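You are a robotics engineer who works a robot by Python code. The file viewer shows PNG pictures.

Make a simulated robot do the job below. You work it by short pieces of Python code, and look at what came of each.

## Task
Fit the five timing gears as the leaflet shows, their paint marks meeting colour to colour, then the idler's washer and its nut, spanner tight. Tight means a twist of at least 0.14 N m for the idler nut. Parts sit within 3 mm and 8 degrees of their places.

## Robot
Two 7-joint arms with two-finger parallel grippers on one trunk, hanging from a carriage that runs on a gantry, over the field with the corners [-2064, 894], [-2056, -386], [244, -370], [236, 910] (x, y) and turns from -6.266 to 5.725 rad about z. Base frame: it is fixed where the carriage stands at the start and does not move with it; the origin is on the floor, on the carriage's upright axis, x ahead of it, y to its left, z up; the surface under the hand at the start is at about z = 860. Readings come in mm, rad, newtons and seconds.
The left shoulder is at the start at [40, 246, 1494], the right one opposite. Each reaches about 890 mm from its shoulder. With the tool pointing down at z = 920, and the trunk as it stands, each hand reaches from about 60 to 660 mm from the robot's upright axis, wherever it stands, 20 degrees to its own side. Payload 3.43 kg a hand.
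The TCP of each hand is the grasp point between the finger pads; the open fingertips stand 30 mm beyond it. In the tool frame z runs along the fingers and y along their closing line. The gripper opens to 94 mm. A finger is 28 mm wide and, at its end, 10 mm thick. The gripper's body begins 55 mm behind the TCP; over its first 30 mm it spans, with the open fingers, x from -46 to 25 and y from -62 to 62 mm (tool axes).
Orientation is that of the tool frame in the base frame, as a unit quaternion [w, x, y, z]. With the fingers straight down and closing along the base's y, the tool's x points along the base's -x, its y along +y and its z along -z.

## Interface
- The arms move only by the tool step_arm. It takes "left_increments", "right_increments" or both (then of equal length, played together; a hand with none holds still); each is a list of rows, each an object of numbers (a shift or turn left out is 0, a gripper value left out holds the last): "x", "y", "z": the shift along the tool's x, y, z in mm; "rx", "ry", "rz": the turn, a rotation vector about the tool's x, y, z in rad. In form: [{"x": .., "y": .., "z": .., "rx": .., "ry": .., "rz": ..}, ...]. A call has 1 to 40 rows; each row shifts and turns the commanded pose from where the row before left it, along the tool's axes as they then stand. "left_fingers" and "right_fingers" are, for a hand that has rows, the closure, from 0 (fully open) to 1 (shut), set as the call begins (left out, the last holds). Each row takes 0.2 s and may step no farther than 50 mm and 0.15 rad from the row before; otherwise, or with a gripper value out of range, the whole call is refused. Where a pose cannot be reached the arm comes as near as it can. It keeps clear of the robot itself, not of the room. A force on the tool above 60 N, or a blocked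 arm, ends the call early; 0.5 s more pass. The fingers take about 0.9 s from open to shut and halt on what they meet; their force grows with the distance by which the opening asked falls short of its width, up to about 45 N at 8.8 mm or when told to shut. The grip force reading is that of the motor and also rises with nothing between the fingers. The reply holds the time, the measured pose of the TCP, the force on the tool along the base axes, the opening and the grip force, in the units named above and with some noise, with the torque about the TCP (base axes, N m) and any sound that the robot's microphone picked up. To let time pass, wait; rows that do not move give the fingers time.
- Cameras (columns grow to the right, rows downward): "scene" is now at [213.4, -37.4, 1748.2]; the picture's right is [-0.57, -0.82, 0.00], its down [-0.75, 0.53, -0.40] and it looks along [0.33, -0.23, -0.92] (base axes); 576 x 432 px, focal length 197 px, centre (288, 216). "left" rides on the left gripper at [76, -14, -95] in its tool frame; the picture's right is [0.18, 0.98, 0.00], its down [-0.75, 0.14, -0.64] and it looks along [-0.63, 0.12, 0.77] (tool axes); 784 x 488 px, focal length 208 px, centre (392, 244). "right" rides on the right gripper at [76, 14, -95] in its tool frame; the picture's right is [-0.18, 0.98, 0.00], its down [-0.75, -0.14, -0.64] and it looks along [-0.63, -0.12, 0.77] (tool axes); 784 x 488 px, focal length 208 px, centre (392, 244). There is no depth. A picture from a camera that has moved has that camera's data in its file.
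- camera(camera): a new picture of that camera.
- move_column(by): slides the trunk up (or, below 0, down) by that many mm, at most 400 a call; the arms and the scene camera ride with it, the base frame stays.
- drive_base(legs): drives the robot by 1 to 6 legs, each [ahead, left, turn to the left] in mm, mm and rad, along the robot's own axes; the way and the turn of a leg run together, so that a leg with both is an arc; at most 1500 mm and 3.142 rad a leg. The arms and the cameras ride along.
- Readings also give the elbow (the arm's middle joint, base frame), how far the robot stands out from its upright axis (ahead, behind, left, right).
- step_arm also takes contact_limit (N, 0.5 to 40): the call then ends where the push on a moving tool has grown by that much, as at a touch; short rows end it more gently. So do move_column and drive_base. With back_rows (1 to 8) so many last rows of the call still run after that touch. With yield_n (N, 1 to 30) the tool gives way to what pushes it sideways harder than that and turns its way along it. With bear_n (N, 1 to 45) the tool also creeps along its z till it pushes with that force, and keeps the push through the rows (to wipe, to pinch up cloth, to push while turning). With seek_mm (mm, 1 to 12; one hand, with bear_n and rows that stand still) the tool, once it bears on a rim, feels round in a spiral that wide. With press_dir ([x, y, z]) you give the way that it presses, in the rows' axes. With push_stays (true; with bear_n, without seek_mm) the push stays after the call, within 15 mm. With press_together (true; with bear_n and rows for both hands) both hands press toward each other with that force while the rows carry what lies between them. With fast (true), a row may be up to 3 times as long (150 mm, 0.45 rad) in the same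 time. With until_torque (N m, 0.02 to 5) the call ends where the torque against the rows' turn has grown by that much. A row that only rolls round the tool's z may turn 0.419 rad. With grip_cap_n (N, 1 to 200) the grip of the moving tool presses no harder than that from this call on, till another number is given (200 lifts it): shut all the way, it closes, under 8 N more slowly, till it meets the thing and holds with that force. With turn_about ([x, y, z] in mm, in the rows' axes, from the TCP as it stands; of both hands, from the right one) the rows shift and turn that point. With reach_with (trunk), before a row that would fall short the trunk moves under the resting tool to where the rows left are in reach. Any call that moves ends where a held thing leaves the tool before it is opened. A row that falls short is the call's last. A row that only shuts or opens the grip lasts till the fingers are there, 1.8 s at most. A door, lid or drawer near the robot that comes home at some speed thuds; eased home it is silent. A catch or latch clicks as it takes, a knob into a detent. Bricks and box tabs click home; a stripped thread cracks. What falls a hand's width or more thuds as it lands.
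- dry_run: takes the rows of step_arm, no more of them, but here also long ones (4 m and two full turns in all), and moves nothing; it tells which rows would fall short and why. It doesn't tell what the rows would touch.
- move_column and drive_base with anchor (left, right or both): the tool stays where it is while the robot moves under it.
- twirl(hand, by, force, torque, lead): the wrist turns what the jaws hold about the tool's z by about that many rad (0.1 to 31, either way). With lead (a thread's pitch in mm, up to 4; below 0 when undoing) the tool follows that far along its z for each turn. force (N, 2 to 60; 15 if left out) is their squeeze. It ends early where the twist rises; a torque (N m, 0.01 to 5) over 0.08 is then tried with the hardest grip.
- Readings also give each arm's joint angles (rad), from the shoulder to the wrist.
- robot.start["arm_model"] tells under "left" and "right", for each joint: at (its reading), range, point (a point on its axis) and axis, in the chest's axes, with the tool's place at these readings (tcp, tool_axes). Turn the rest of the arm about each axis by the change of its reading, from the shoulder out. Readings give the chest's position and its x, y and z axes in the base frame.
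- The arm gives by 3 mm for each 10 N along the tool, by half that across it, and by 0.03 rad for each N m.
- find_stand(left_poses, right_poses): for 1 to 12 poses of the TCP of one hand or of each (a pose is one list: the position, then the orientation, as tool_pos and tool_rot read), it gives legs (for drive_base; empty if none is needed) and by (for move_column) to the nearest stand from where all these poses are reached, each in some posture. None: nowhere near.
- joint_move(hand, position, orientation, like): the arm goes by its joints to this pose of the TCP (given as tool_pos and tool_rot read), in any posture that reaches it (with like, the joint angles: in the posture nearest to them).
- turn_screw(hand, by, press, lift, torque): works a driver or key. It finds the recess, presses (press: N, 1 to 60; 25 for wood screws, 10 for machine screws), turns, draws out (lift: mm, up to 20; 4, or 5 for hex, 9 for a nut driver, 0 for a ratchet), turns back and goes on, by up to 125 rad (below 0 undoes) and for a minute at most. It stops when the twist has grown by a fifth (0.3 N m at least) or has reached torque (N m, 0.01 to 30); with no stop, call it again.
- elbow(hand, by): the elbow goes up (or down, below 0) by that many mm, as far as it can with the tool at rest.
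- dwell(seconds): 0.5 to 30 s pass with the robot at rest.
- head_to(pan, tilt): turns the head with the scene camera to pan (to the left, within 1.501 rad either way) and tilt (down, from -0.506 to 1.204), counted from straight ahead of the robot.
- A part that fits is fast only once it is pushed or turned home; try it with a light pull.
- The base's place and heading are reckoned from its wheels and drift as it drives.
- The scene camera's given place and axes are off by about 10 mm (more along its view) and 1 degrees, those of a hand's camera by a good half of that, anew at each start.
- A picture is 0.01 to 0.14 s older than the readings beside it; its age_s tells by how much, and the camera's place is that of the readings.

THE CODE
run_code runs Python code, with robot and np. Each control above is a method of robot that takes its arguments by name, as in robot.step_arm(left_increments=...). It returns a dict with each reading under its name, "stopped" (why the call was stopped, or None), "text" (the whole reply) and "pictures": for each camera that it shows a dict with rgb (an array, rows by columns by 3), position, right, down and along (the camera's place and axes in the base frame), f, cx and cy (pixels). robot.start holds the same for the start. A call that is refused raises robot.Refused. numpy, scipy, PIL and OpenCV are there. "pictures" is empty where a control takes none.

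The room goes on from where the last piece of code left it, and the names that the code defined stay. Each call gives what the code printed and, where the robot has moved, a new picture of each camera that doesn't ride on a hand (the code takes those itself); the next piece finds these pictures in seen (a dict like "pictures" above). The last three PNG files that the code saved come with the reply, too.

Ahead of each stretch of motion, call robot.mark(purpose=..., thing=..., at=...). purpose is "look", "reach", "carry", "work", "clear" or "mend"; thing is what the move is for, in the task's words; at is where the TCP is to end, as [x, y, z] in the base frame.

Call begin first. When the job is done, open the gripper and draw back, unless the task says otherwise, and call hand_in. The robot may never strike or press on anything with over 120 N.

Request:
begin()

```text
The code runs in /workdir/runs/start0.
t: 0.0
left_tool_pos: [624.8, 102.1, 1182.4]
left_tool_rot: [0.001, -0.001, 1.0, 0.0]
left_force: [-0.8, -0.2, 0.3]
left_wrist_torque: [0.02, -0.01, 0.0]
left_opening: 93.9
left_grip_force: 0.1
left_joint angles: [0.74, -0.201, -0.072, 1.185, -0.267, -1.953, 0.436]
left_elbow: [289.5, 176.4, 1272.6]
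right_tool_pos: [426.0, -282.5, 1233.8]
right_tool_rot: [0.0, 0.001, 1.0, -0.001]
right_force: [0.6, 0.7, -0.2]
right_wrist_torque: [0.01, 0.0, 0.02]
right_opening: 94.2
right_grip_force: 0.0
right_joint angles: [-0.843, 2.402, 0.602, 2.091, -0.96, 0.25, 2.742]
right_elbow: [252.1, -462.8, 1650.1]
trunk travel left (down, up): [-647.0, 134.0]
robot x, y, heading: [-2.0, 1.5, -0.004]
stands out: [675.0, 94.0, 314.0, 544.0]
chest position: [-1.4, 0.8, 1493.6]
chest axes: [[1.0, 0.0, 0.0], [0.0, 1.0, 0.0], [0.0, 0.0, 1.0]]
head pan, tilt: [-0.611, 1.155]
at 0 s; pictures: scene
```

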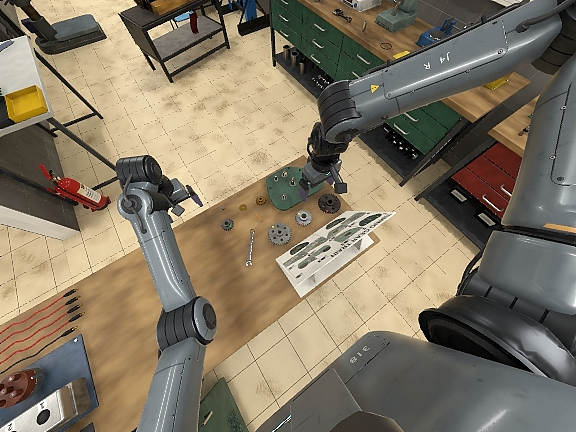

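```python
from PIL import Image
import cv2, json
print(robot.start.keys())
print(robot.start['arm_model'])
def save(p,name,s=1,box=None):
    im=Image.fromarray(p['rgb'])
    if box: im=im.crop(box)
    im=im.resize((int(im.width*s),int(im.height*s)),Image.LANCZOS); im.save(name)
P={}
for c in ['scene','left','right']:
    r=robot.camera(camera=c); P[c]=r['pictures'][c]
    print({k:v for k,v in P[c].items() if k!='rgb'})
save(P['scene'],'s.png',6,(200,140,410,310))
save(P['left'],'l.png',2);save(P['right'],'r.png',2)
```

```text
dict_keys(['stopped', 'text', 't', 'left_tool_pos', 'left_tool_rot', 'left_force', 'left_wrist_torque', 'left_opening', 'left_grip_force', 'left_joint angles', 'left_elbow', 'right_tool_pos', 'right_tool_rot', 'right_force', 'right_wrist_torque', 'right_opening', 'right_grip_force', 'right_joint angles', 'right_elbow', 'trunk travel left (down, up)', 'robot x, y, heading', 'stands out', 'chest position', 'chest axes', 'head pan, tilt', 'pictures', 'arm_model'])
{'left': {'at': [0.74019, -0.20001, -0.07069, 1.18438, -0.26738, -1.9532, 0.43668], 'range': [[-1.15192, 2.96706], [-0.40143, 2.56563], [-2.56563, 2.56563], [0.03491, 2.51327], [-1.46608, 1.46608], [-2.00713, 2.00713], [-3.00197, 3.00197]], 'point': [[40.0, 173.2, 0.0], [40.0, 246.2, 0.0], [107.2, 226.0, -73.5], [286.7, 176.7, -223.8], [558.4, 132.4, -150.9], [624.1, 101.7, -121.7], [624.1, 101.7, -176.7]], 'axis': [[0.0, -1.0, 0.0], [0.7383, 0.0, 0.6745], [-0.661, 0.1987, 0.7236], [-0.1859, -0.9776, 0.0987], [-0.3383, 0.1579, 0.9277], [-0.423, -0.9061, 0.0], [-0.0001, 0.0, 1.0]], 'slides': [False, False, False, False, False, False, False], 'tcp': [624.1, 101.7, -311.7], 'tool_axes': [[-1.0, 0.0001, -0.0001], [0.0001, 1.0, 0.0], [0.0001, 0.0, -1.0]]}, 'right': {'at': [-0.84282, 2.4007, 0.60301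, 2.09038, -0.95923, 0.24976, 2.74104], 'range': [[-1.15192, 2.96706], [-0.40143, 2.56563], [-2.56563, 2.56563], [0.03491, 2.51327], [-1.46608, 1.46608], [-2.00713, 2.00713], [-3.00197, 3.00197]], 'point': [[40.0, -173.2, 0.0], [40.0, -246.2, 0.0], [96.0, -314.8, 49.9], [252.7, -461.8, 155.1], [408.0, -275.9, 5.3], [425.8, -283.5, -70.4], [425.8, -283.5, -125.4]], 'axis': [[0.0, -1.0, 0.0], [-0.6653, 0.0, 0.7466], [0.5509, -0.6749, 0.4909], [0.0377, 0.6078, 0.7932], [0.8922, -0.378, 0.2473], [0.3902, 0.9207, -0.0001], [0.0, -0.0002, -1.0]], 'slides': [False, False, False, False, False, False, False], 'tcp': [425.8, -283.5, -260.4], 'tool_axes': [[-1.0, 0.0003, 0.0], [0.0003, 1.0, -0.0002], [0.0, -0.0002, -1.0]]}}
{'position': array([ 213.4,  -37.4, 1748.2]), 'right': array([-0.5739, -0.8189,  0.    ]), 'down': array([-0.7495,  0.5253, -0.4029]), 'along': array([ 0.33  , -0.2312, -0.9152]), 'f': 197.1, 'cx': 288.0, 'cy': 216.0, 'age_s': 0.039}
{'position': array([ 548.2,   87.9, 1276.1]), 'right': array([-0.1848,  0.9827,  0.    ]), 'down': array([0.7533, 0.1416, 0.6423]), 'along': array([ 0.6312,  0.1188, -0.7665]), 'f': 208.0, 'cx': 392.0, 'cy': 244.0, 'age_s': 0.018}
{'position': array([ 349.7, -268.9, 1329.9]), 'right': array([ 1.834e-01,  9.830e-01, -2.000e-04]), 'down': array([ 0.754 , -0.1406,  0.6417]), 'along': array([ 0.6308, -0.1178, -0.767 ]), 'f': 208.0, 'cx': 392.0, 'cy': 244.0, 'age_s': 0.035}
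at 0 s; pictures: s.png, l.png, r.png
```

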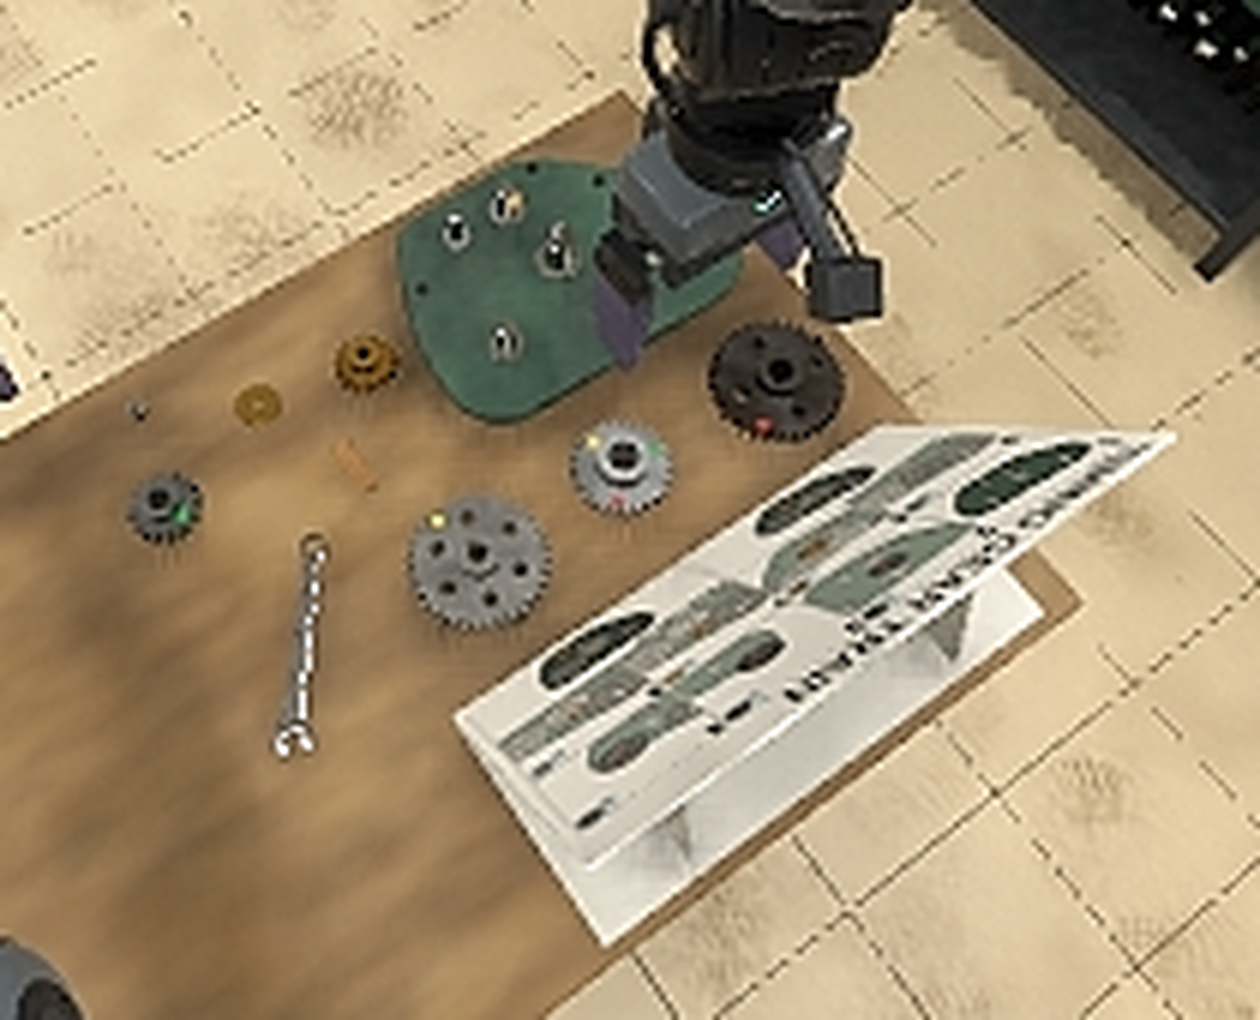

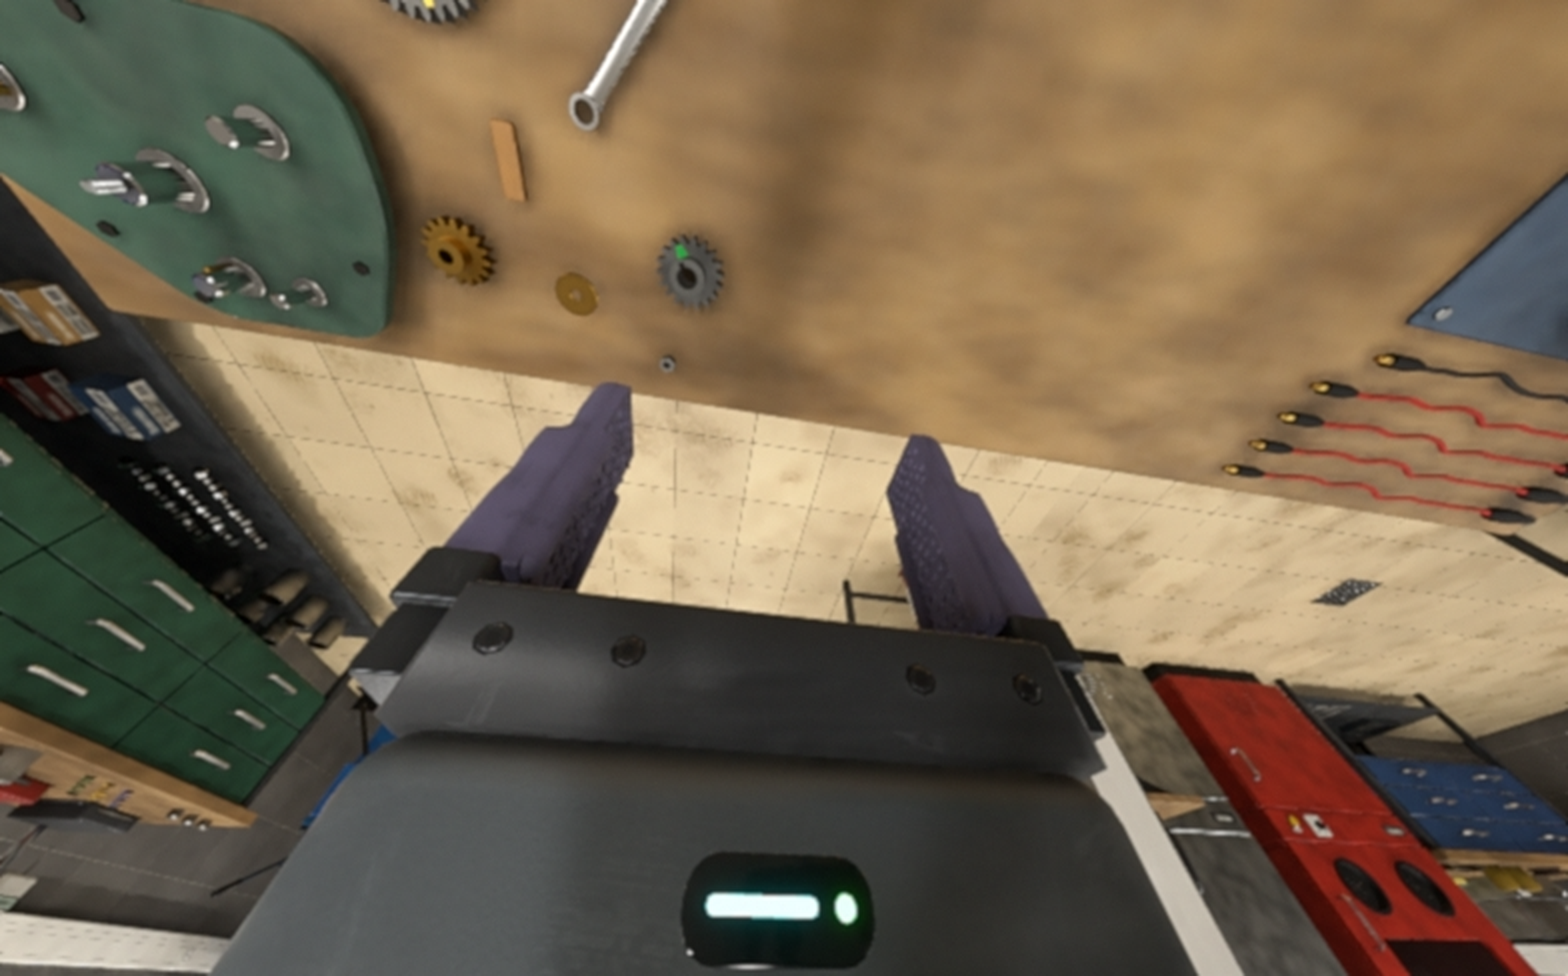

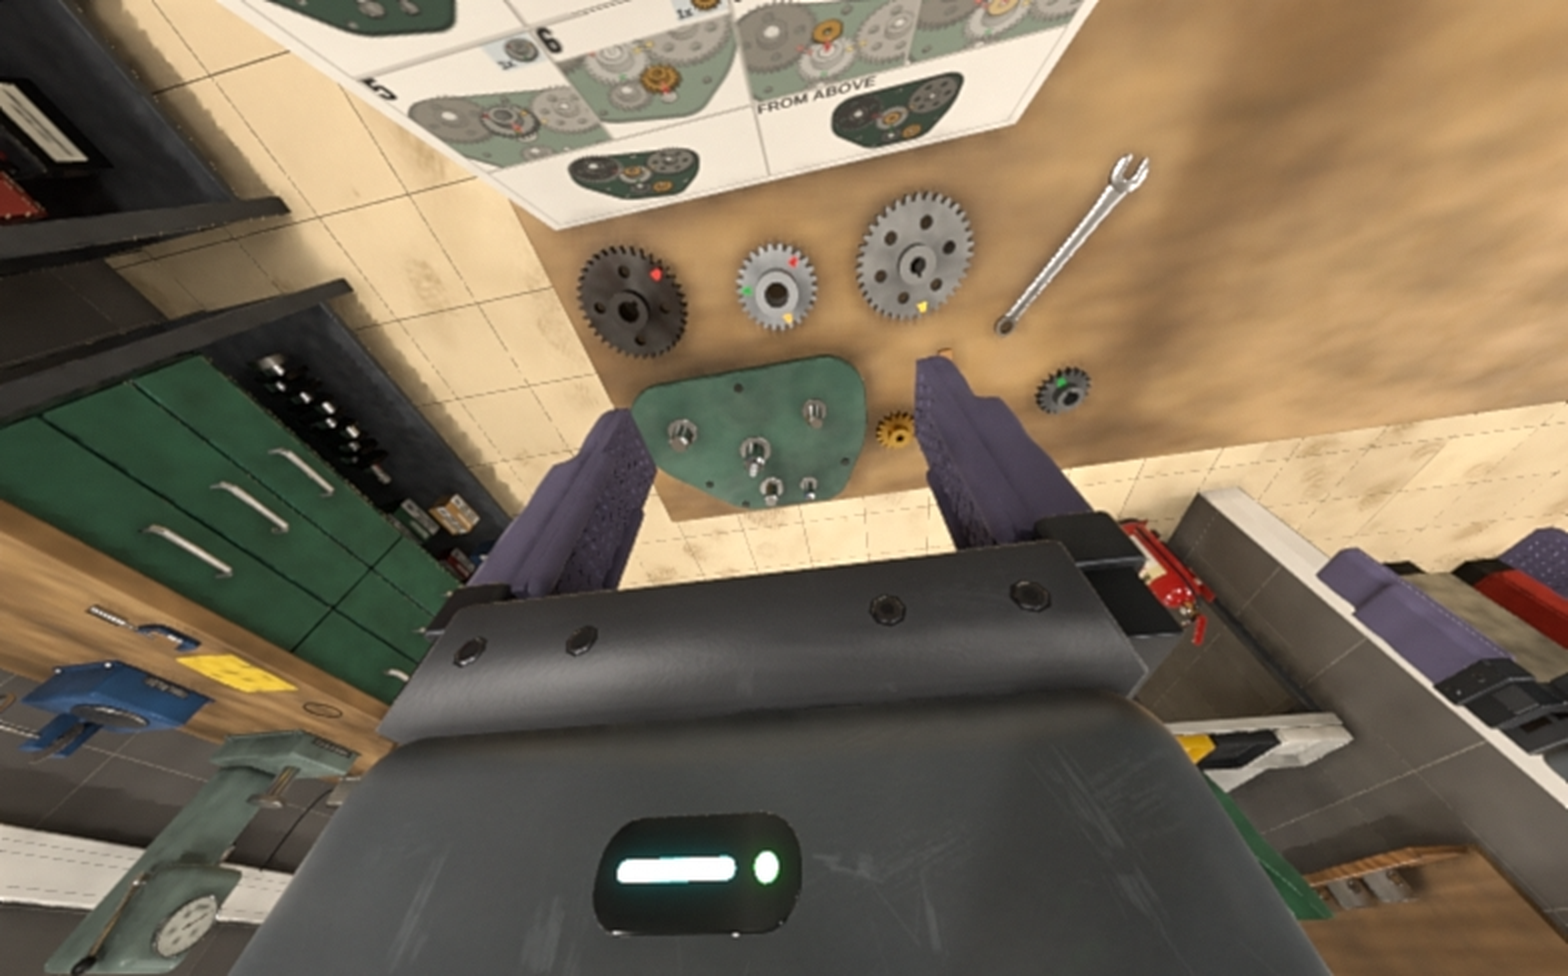

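```python
from scipy.spatial.transform import Rotation as Rot
from PIL import ImageDraw
def ray(p,u,v):
    d=np.array(p['along'])+np.array(p['right'])*(u-p['cx'])/p['f']+np.array(p['down'])*(v-p['cy'])/p['f']
    return d/np.linalg.norm(d)
def onz(p,u,v,z):
    d=ray(p,u,v);o=np.array(p['position']);return o+d*(z-o[2])/d[2]
def proj(p,X):
    X=np.asarray(X,float)-p['position']
    w=X@p['along'];return np.stack([p['cx']+p['f']*(X@p['right'])/w,p['cy']+p['f']*(X@p['down'])/w],-1)
def tri(obs):
    A=np.zeros((3,3));b=np.zeros(3)
    for p,u,v in obs:
        d=ray(p,u,v);M=np.eye(3)-np.outer(d,d);A+=M;b+=M@p['position']
    X=np.linalg.solve(A,b)
    return X,[np.round(proj(p,X)-[u,v],1) for p,u,v in obs]
# pixel convention: continuous coords, pixel i covers i..i+1
def warp(p,X):
    uv=proj(p,X).astype(np.float32)-0.5
    return cv2.remap(p['rgb'],uv[...,0],uv[...,1],cv2.INTER_CUBIC)
def top(p,c,half,z,s,name=None,grid=None):
    # image: up = +x, right = -y
    hx,hy=(half,half) if np.isscalar(half) else half
    xs=c[0]+hx-(np.arange(int(2*hx*s))+.5)/s; ys=c[1]+hy-(np.arange(int(2*hy*s))+.5)/s
    X=np.stack(list(np.meshgrid(xs,ys,indexing='ij'))+[np.full((len(xs),len(ys)),z)],-1)
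    im=Image.fromarray(warp(p,X))
    if grid:
        d=ImageDraw.Draw(im)
        for x in np.arange(np.ceil((c[0]-hx)/grid)*grid,c[0]+hx,grid):
            r=(c[0]+hx-x)*s; d.line([(0,r),(12,r)],fill='cyan'); d.text((14,r-5),str(int(x)),fill='cyan')
            for y in np.arange(np.ceil((c[1]-hy)/grid)*grid,c[1]+hy,grid):
                q=(c[1]+hy-y)*s; d.line([(q-2,r),(q+2,r)],fill='cyan');d.line([(q,r-2),(q,r+2)],fill='cyan')
        for y in np.arange(np.ceil((c[1]-hy)/grid)*grid,c[1]+hy,grid):
            q=(c[1]+hy-y)*s; d.line([(q,0),(q,12)],fill='cyan'); d.text((q-10,14),str(int(y)),fill='cyan')
    if name: im.save(name)
    return im
def shot(c,n=6):
    ps=[robot.camera(camera=c)['pictures'][c] for i in range(n)]
    p=dict(ps[0]); p['rgb']=np.mean([q['rgb'].astype(float) for q in ps],0).round().astype(np.uint8)
    for k in ['position','right','down','along']: p[k]=np.mean([q[k] for q in ps],0)
    return p
S0=shot('scene');L0=shot('left');R0=shot('right')
top(S0,(430,-170),(300,380),860,2,'s.png',50)
top(L0,(430,-170),(300,380),860,2,'l.png',50)
top(R0,(430,-170),(300,380),860,2,'r.png',50)
print(robot.camera(camera='right')['text'])
```

```text
taken
at 0 s; pictures: s.png, l.png, r.png
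```

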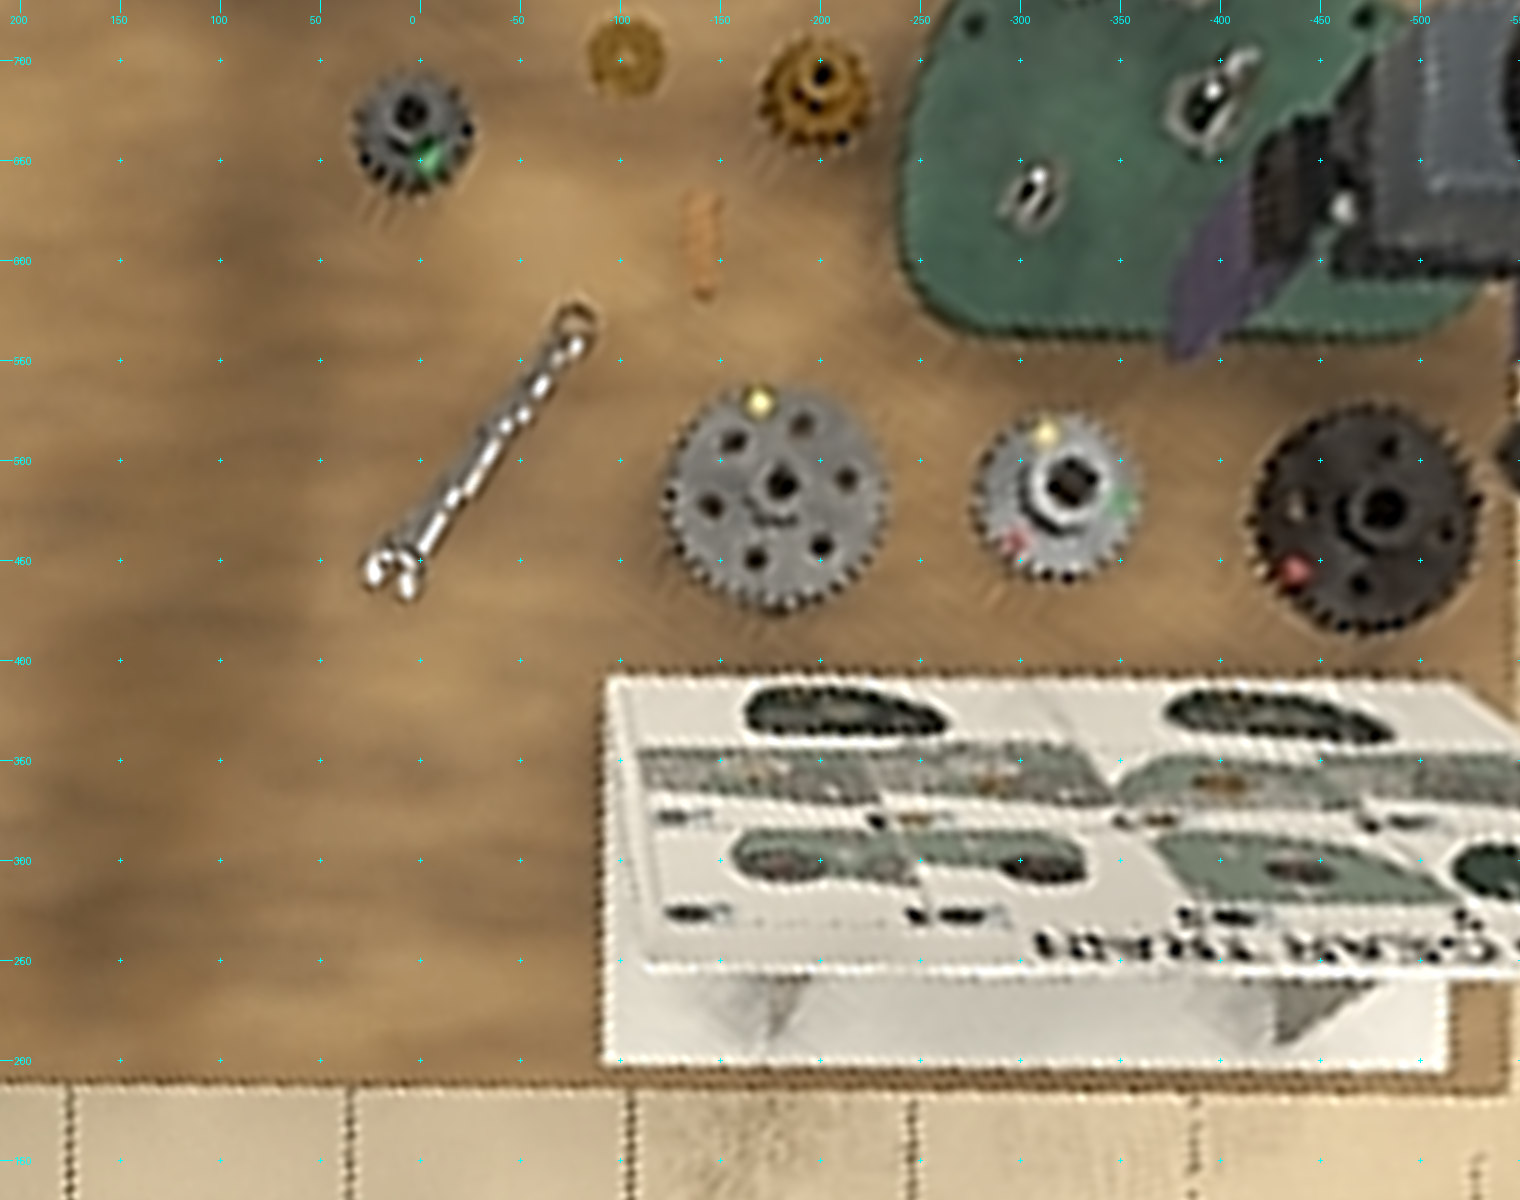

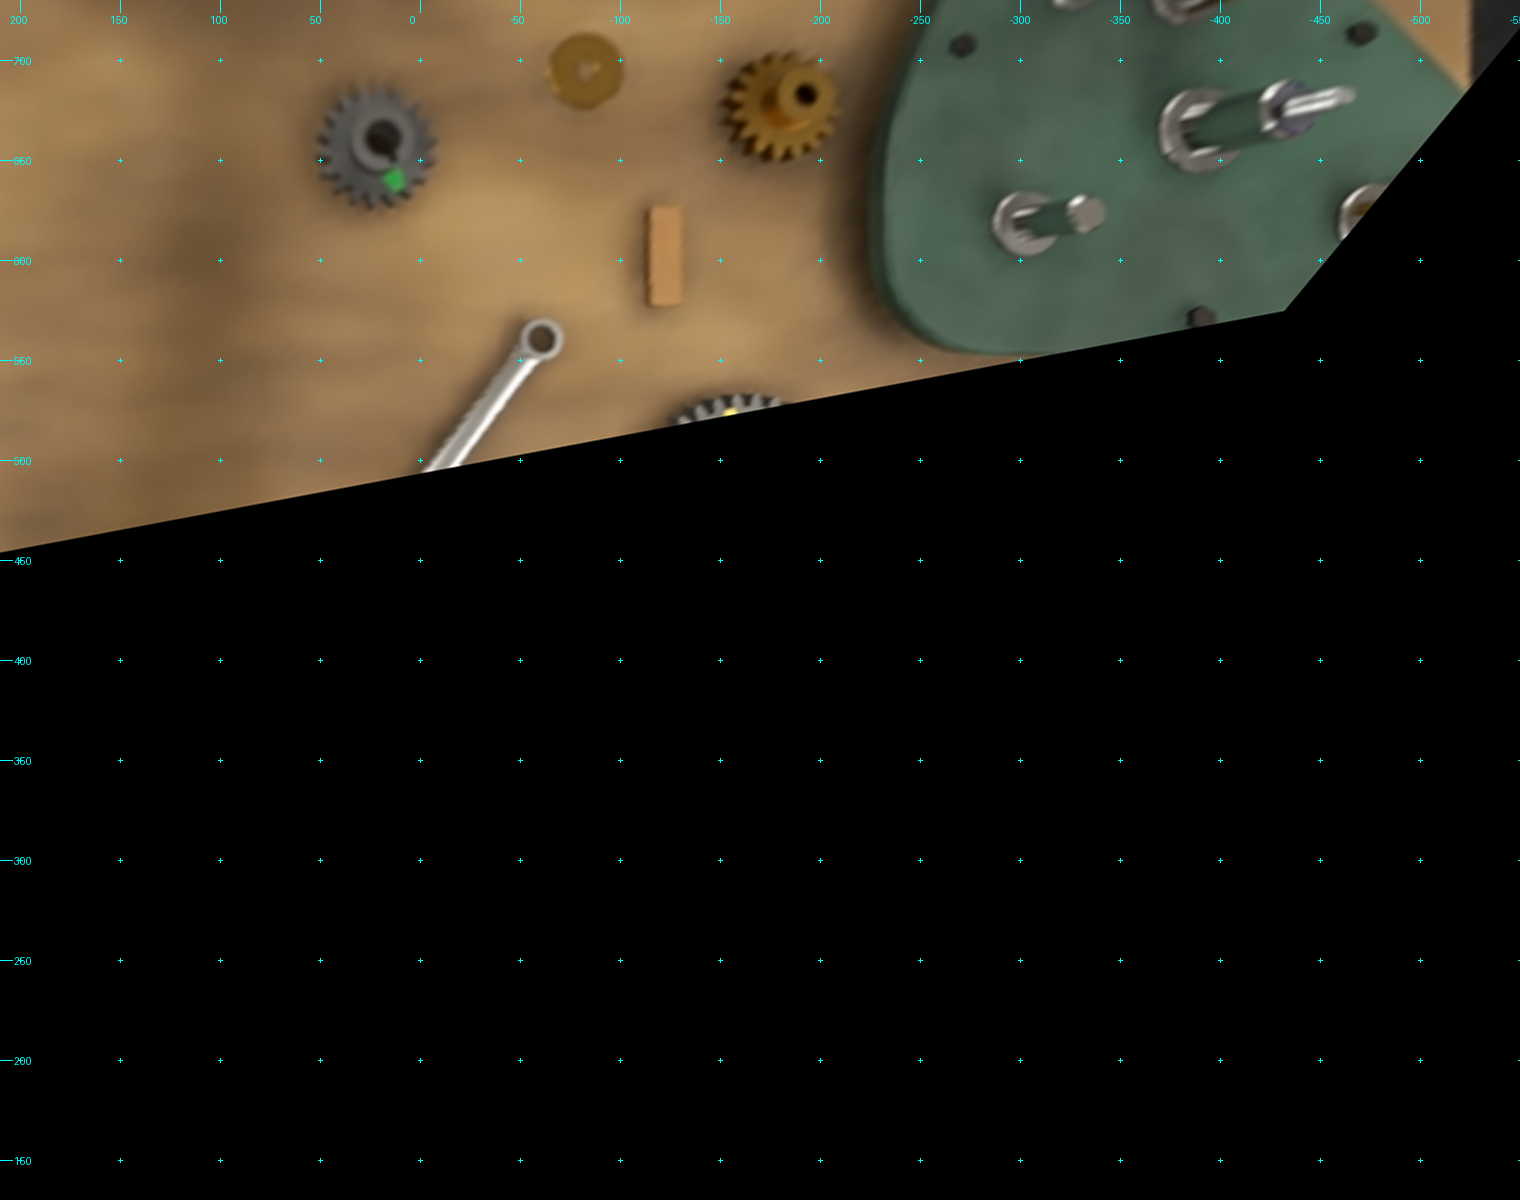

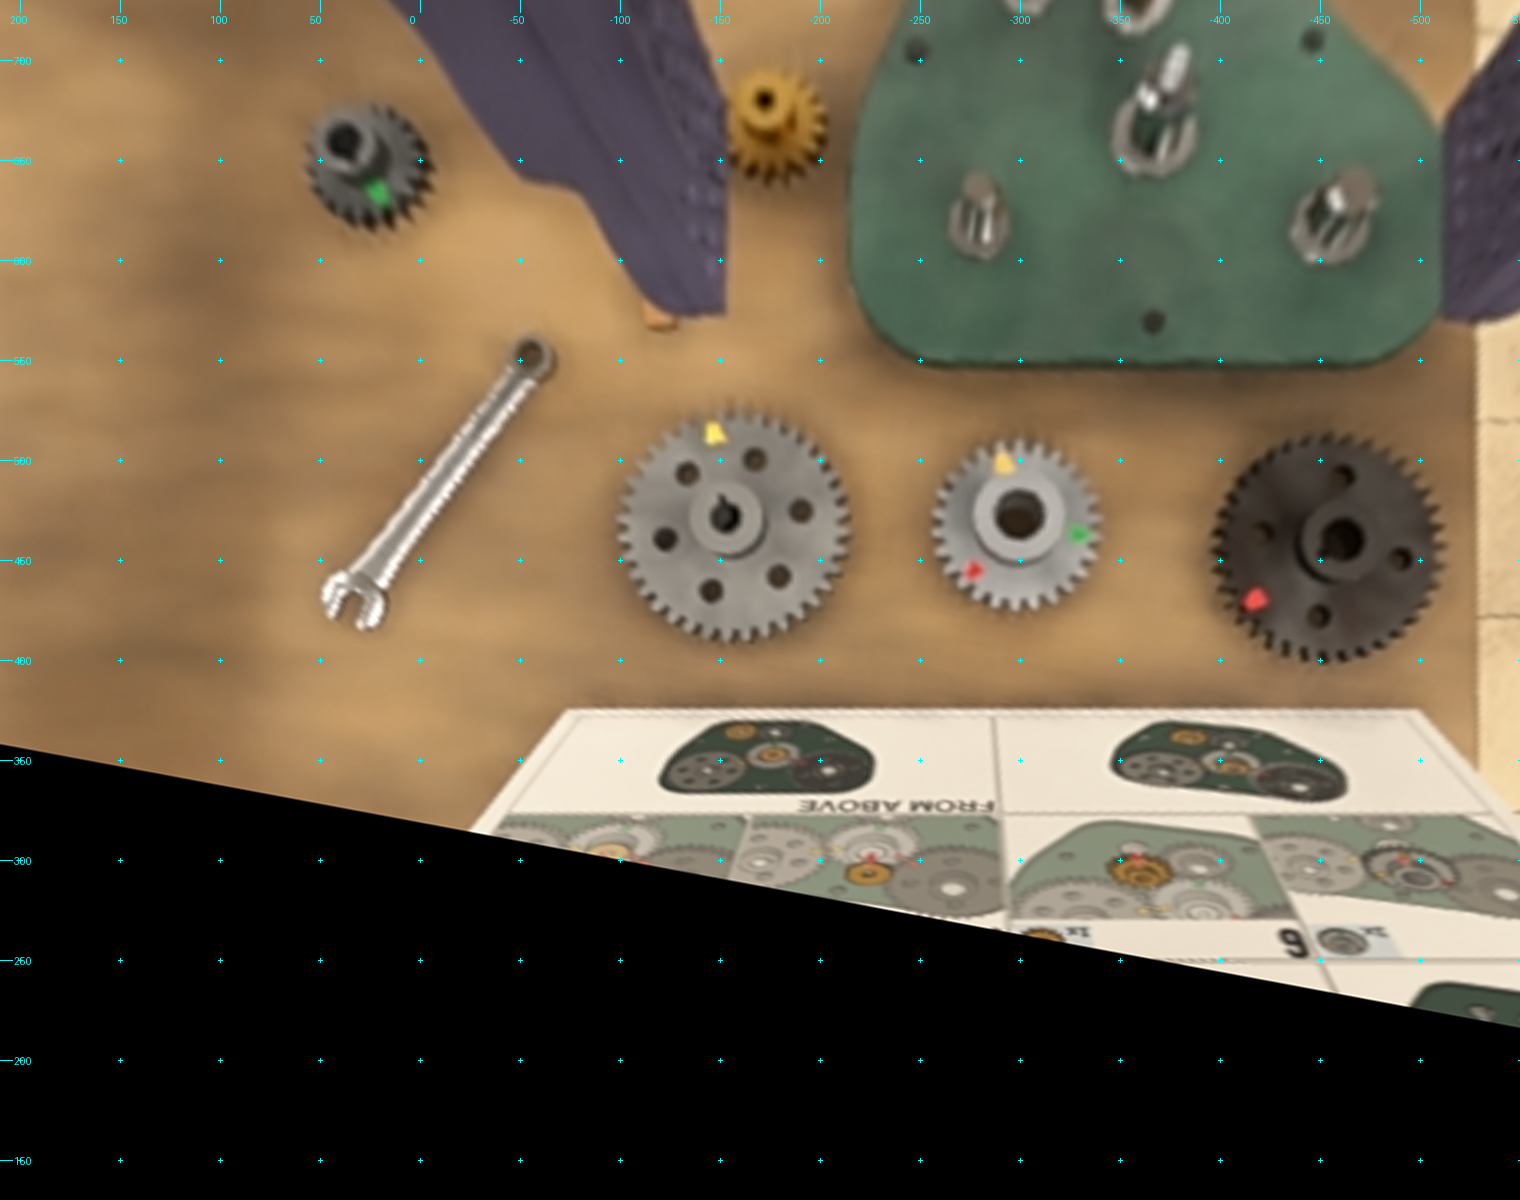

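```python
top(S0,(640,-230),(200,320),860,2.4,'s.png',50)
top(L0,(640,-230),(200,320),860,2.4,'l.png',50)
top(R0,(640,-230),(200,320),860,2.4,'r.png',50)
# leaflet corners in scene
for uv in [(456,717),(880,428),(585,866),(1177,435),(605,945),(1043,612)]:
    u,v=200+uv[0]/6,140+uv[1]/6
    print(uv,[np.round(onz(S0,u,v,z)) for z in (860,1050,1100,1150)])
```

```text
(456, 717) [array([390., -95., 860.]), array([ 352.,  -83., 1050.]), array([ 342.,  -80., 1100.]), array([ 332.,  -76., 1150.])]
(880, 428) [array([ 387., -515.,  860.]), array([ 350., -413., 1050.]), array([ 340., -386., 1100.]), array([ 330., -359., 1150.])]
(585, 866) [array([ 249., -112.,  860.]), array([ 242.,  -96., 1050.]), array([ 240.,  -92., 1100.]), array([ 237.,  -88., 1150.])]
(1177, 435) [array([ 241., -712.,  860.]), array([ 235., -568., 1050.]), array([ 234., -530., 1100.]), array([ 232., -492., 1150.])]
(605, 945) [array([199., -93., 860.]), array([ 202.,  -81., 1050.]), array([ 203.,  -78., 1100.]), array([ 204.,  -75., 1150.])]
(1043, 612) [array([ 196., -513.,  860.]), array([ 200., -411., 1050.]), array([ 201., -384., 1100.]), array([ 202., -358., 1150.])]
at 0 s; pictures: s.png, l.png, r.png
```

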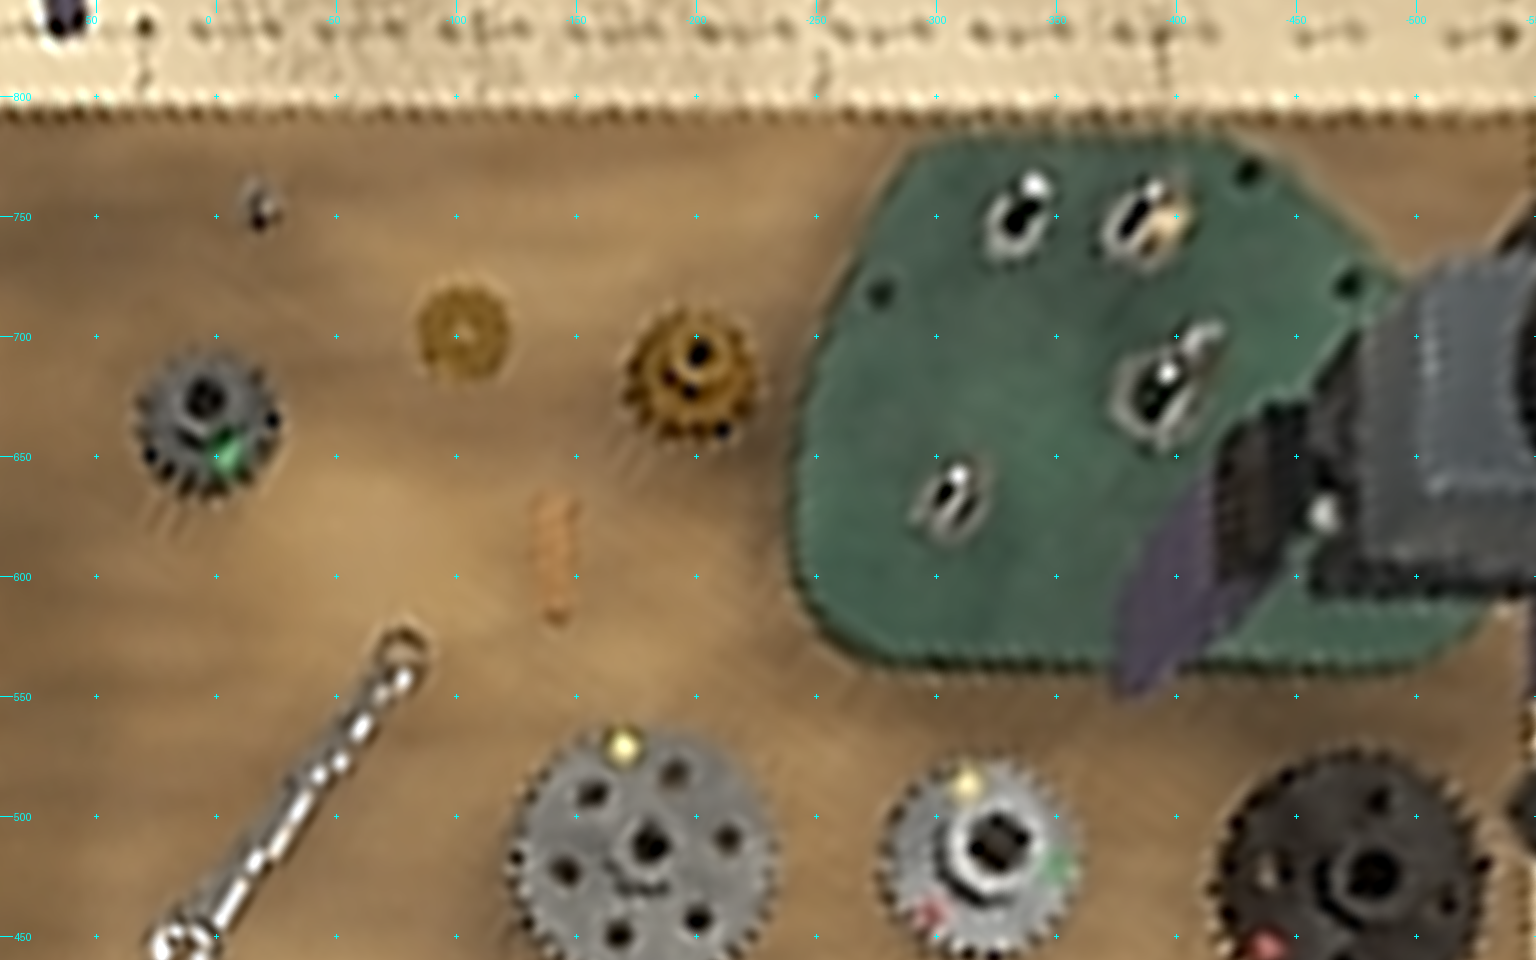

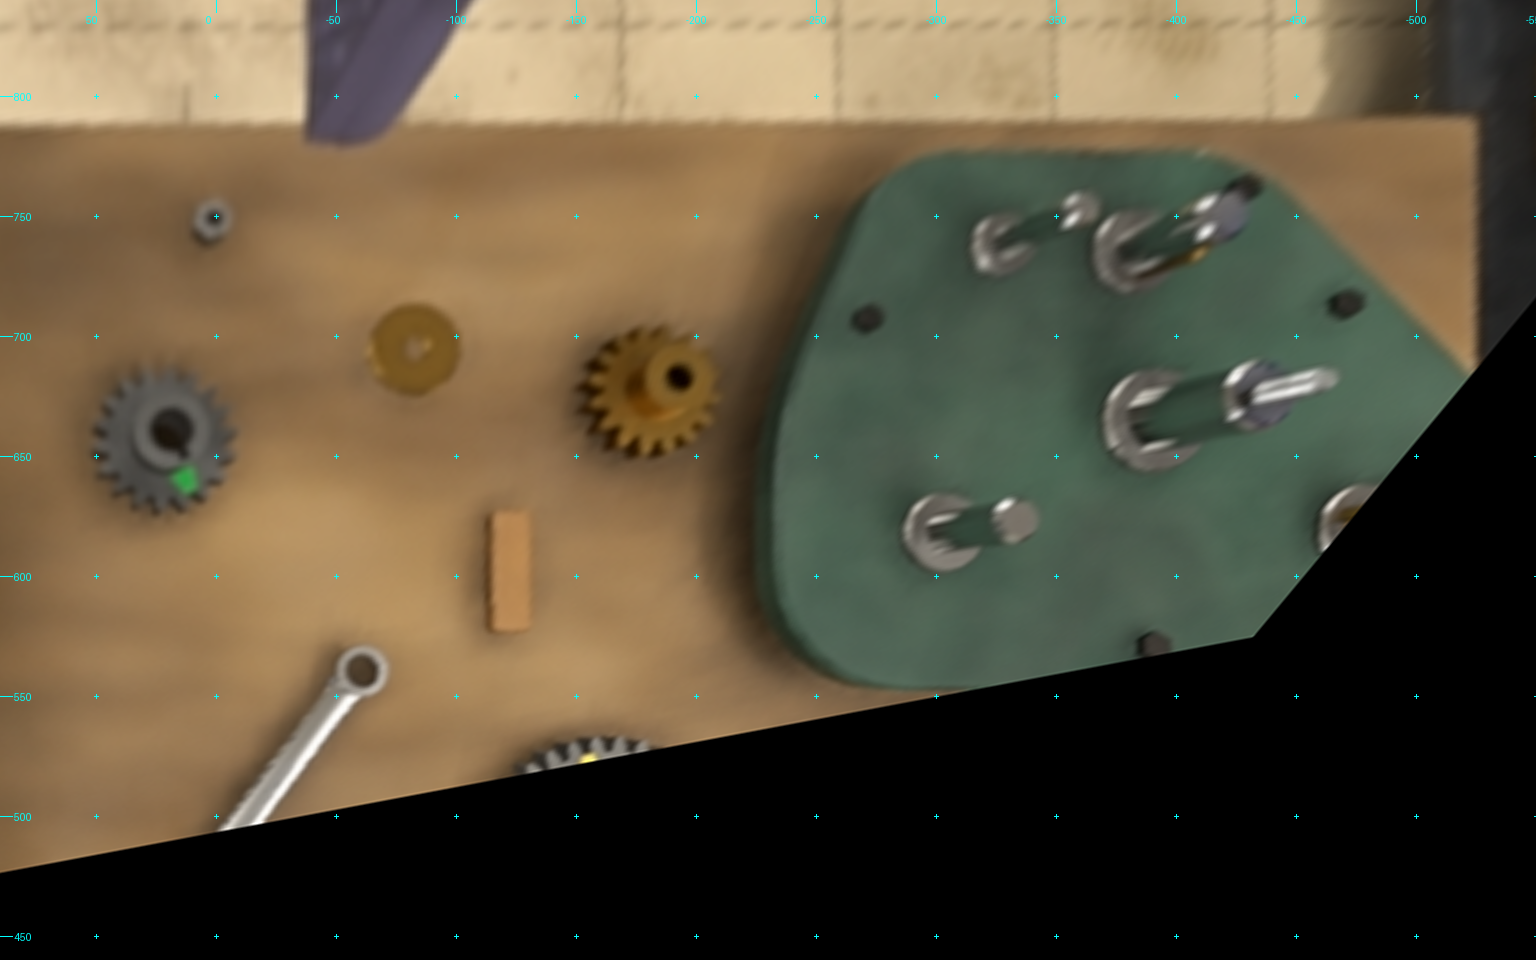

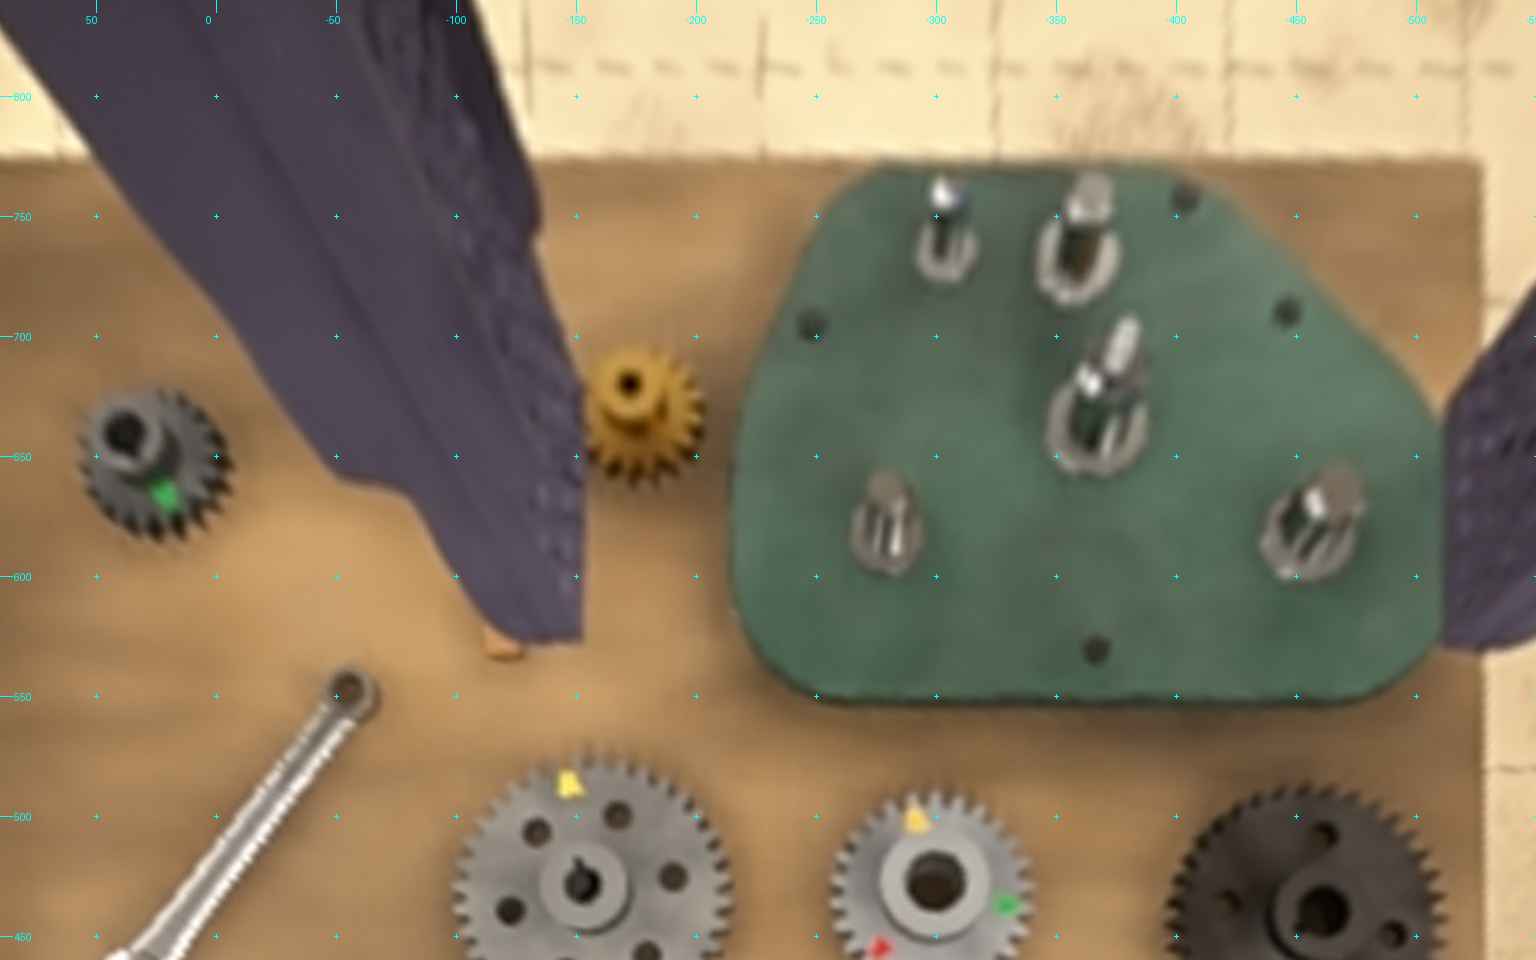

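```python
ps=[robot.camera(camera='right') for i in range(8)]
print(ps[0].keys())
print(np.array([np.r_[q['pictures']['right']['position'],q['pictures']['right']['along']] for q in ps]))
save(S0,'s.png',3)
def Rq(q): return Rot.from_quat([q[1],q[2],q[3],q[0]])
def qR(R): q=R.as_quat(); return [float(q[3]),float(q[0]),float(q[1]),float(q[2])]
DOWN=Rot.from_rotvec([0,np.pi,0])
def Ry(yaw_deg): return Rot.from_euler('z',yaw_deg,degrees=True)*DOWN
pts=[(650,22,900),(745,0,890),(455,-450,900),(467,-158,900),(720,-350,930),(610,-450,930),(720,-350,1050),(490,-10,890)]
for yaw in (90,180,270):
    print(yaw,robot.find_stand(right_poses=[list(p)+qR(Ry(yaw)) for p in pts])['text'])
for uv in [(370,332),(335,365),(430,345),(260,425)]:
    print(uv,[np.round(onz(S0,*uv,z)) for z in (1600,1500,1400,1200)])
# leaflet rectified
def leaf(p,name,s=3.5,a=(376,-500,861),b=(376,-75,861),up=(-148,0,258)):
    a=np.array(a,float);b=np.array(b,float);up=np.array(up,float)
    W=np.linalg.norm(b-a);H=np.linalg.norm(up)
    us=(np.arange(int((W+40)*s))/s-20)/W; vs=1-(np.arange(int((H+40)*s))/s-20)/H
    X=a+us[None,:,None]*(b-a)+vs[:,None,None]*up
    Image.fromarray(warp(p,X)).save(name)
leaf(R0,'r.png'); leaf(S0,'l.png',a=(388,-515,861),b=(390,-95,861))
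```

```text
dict_keys(['stopped', 'text', 'taken', 'pictures'])
[[ 3.4970e+02 -2.6890e+02  1.3299e+03  6.3080e-01 -1.1780e-01 -7.6700e-01]
 [ 3.4970e+02 -2.6890e+02  1.3299e+03  6.3080e-01 -1.1780e-01 -7.6700e-01]
 [ 3.4970e+02 -2.6890e+02  1.3299e+03  6.3080e-01 -1.1780e-01 -7.6700e-01]
 [ 3.4970e+02 -2.6890e+02  1.3299e+03  6.3080e-01 -1.1780e-01 -7.6700e-01]
 [ 3.4970e+02 -2.6890e+02  1.3299e+03  6.3080e-01 -1.1780e-01 -7.6700e-01]
 [ 3.4970e+02 -2.6890e+02  1.3299e+03  6.3080e-01 -1.1780e-01 -7.6700e-01]
 [ 3.4970e+02 -2.6890e+02  1.3299e+03  6.3080e-01 -1.1780e-01 -7.6700e-01]
 [ 3.4970e+02 -2.6890e+02  1.3299e+03  6.3080e-01 -1.1780e-01 -7.6700e-01]]
90 legs: [[225.0, 150.0, 0.0]]
by: -200.0
180 legs: [[225.0, 150.0, 0.0]]
by: -200.0
270 legs: [[225.0, 150.0, 0.0]]
by: -200.0
(370, 332) [array([ 168.,  -71., 1600.]), array([ 138.,  -94., 1500.]), array([ 108., -117., 1400.]), array([  47., -162., 1200.])]
(335, 365) [array([ 168.,  -41., 1600.]), array([ 137.,  -43., 1500.]), array([ 107.,  -46., 1400.]), array([  46.,  -51., 1200.])]
(430, 345) [array([ 141.,  -97., 1600.]), array([  93., -138., 1500.]), array([  44., -178., 1400.]), array([ -54., -259., 1200.])]
(260, 425) [array([ 171.,   11., 1600.]), array([ 143.,   44., 1500.]), array([ 114.,   77., 1400.]), array([  57.,  143., 1200.])]
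at 0 s; pictures: scene, s.png, r.png, l.png
```

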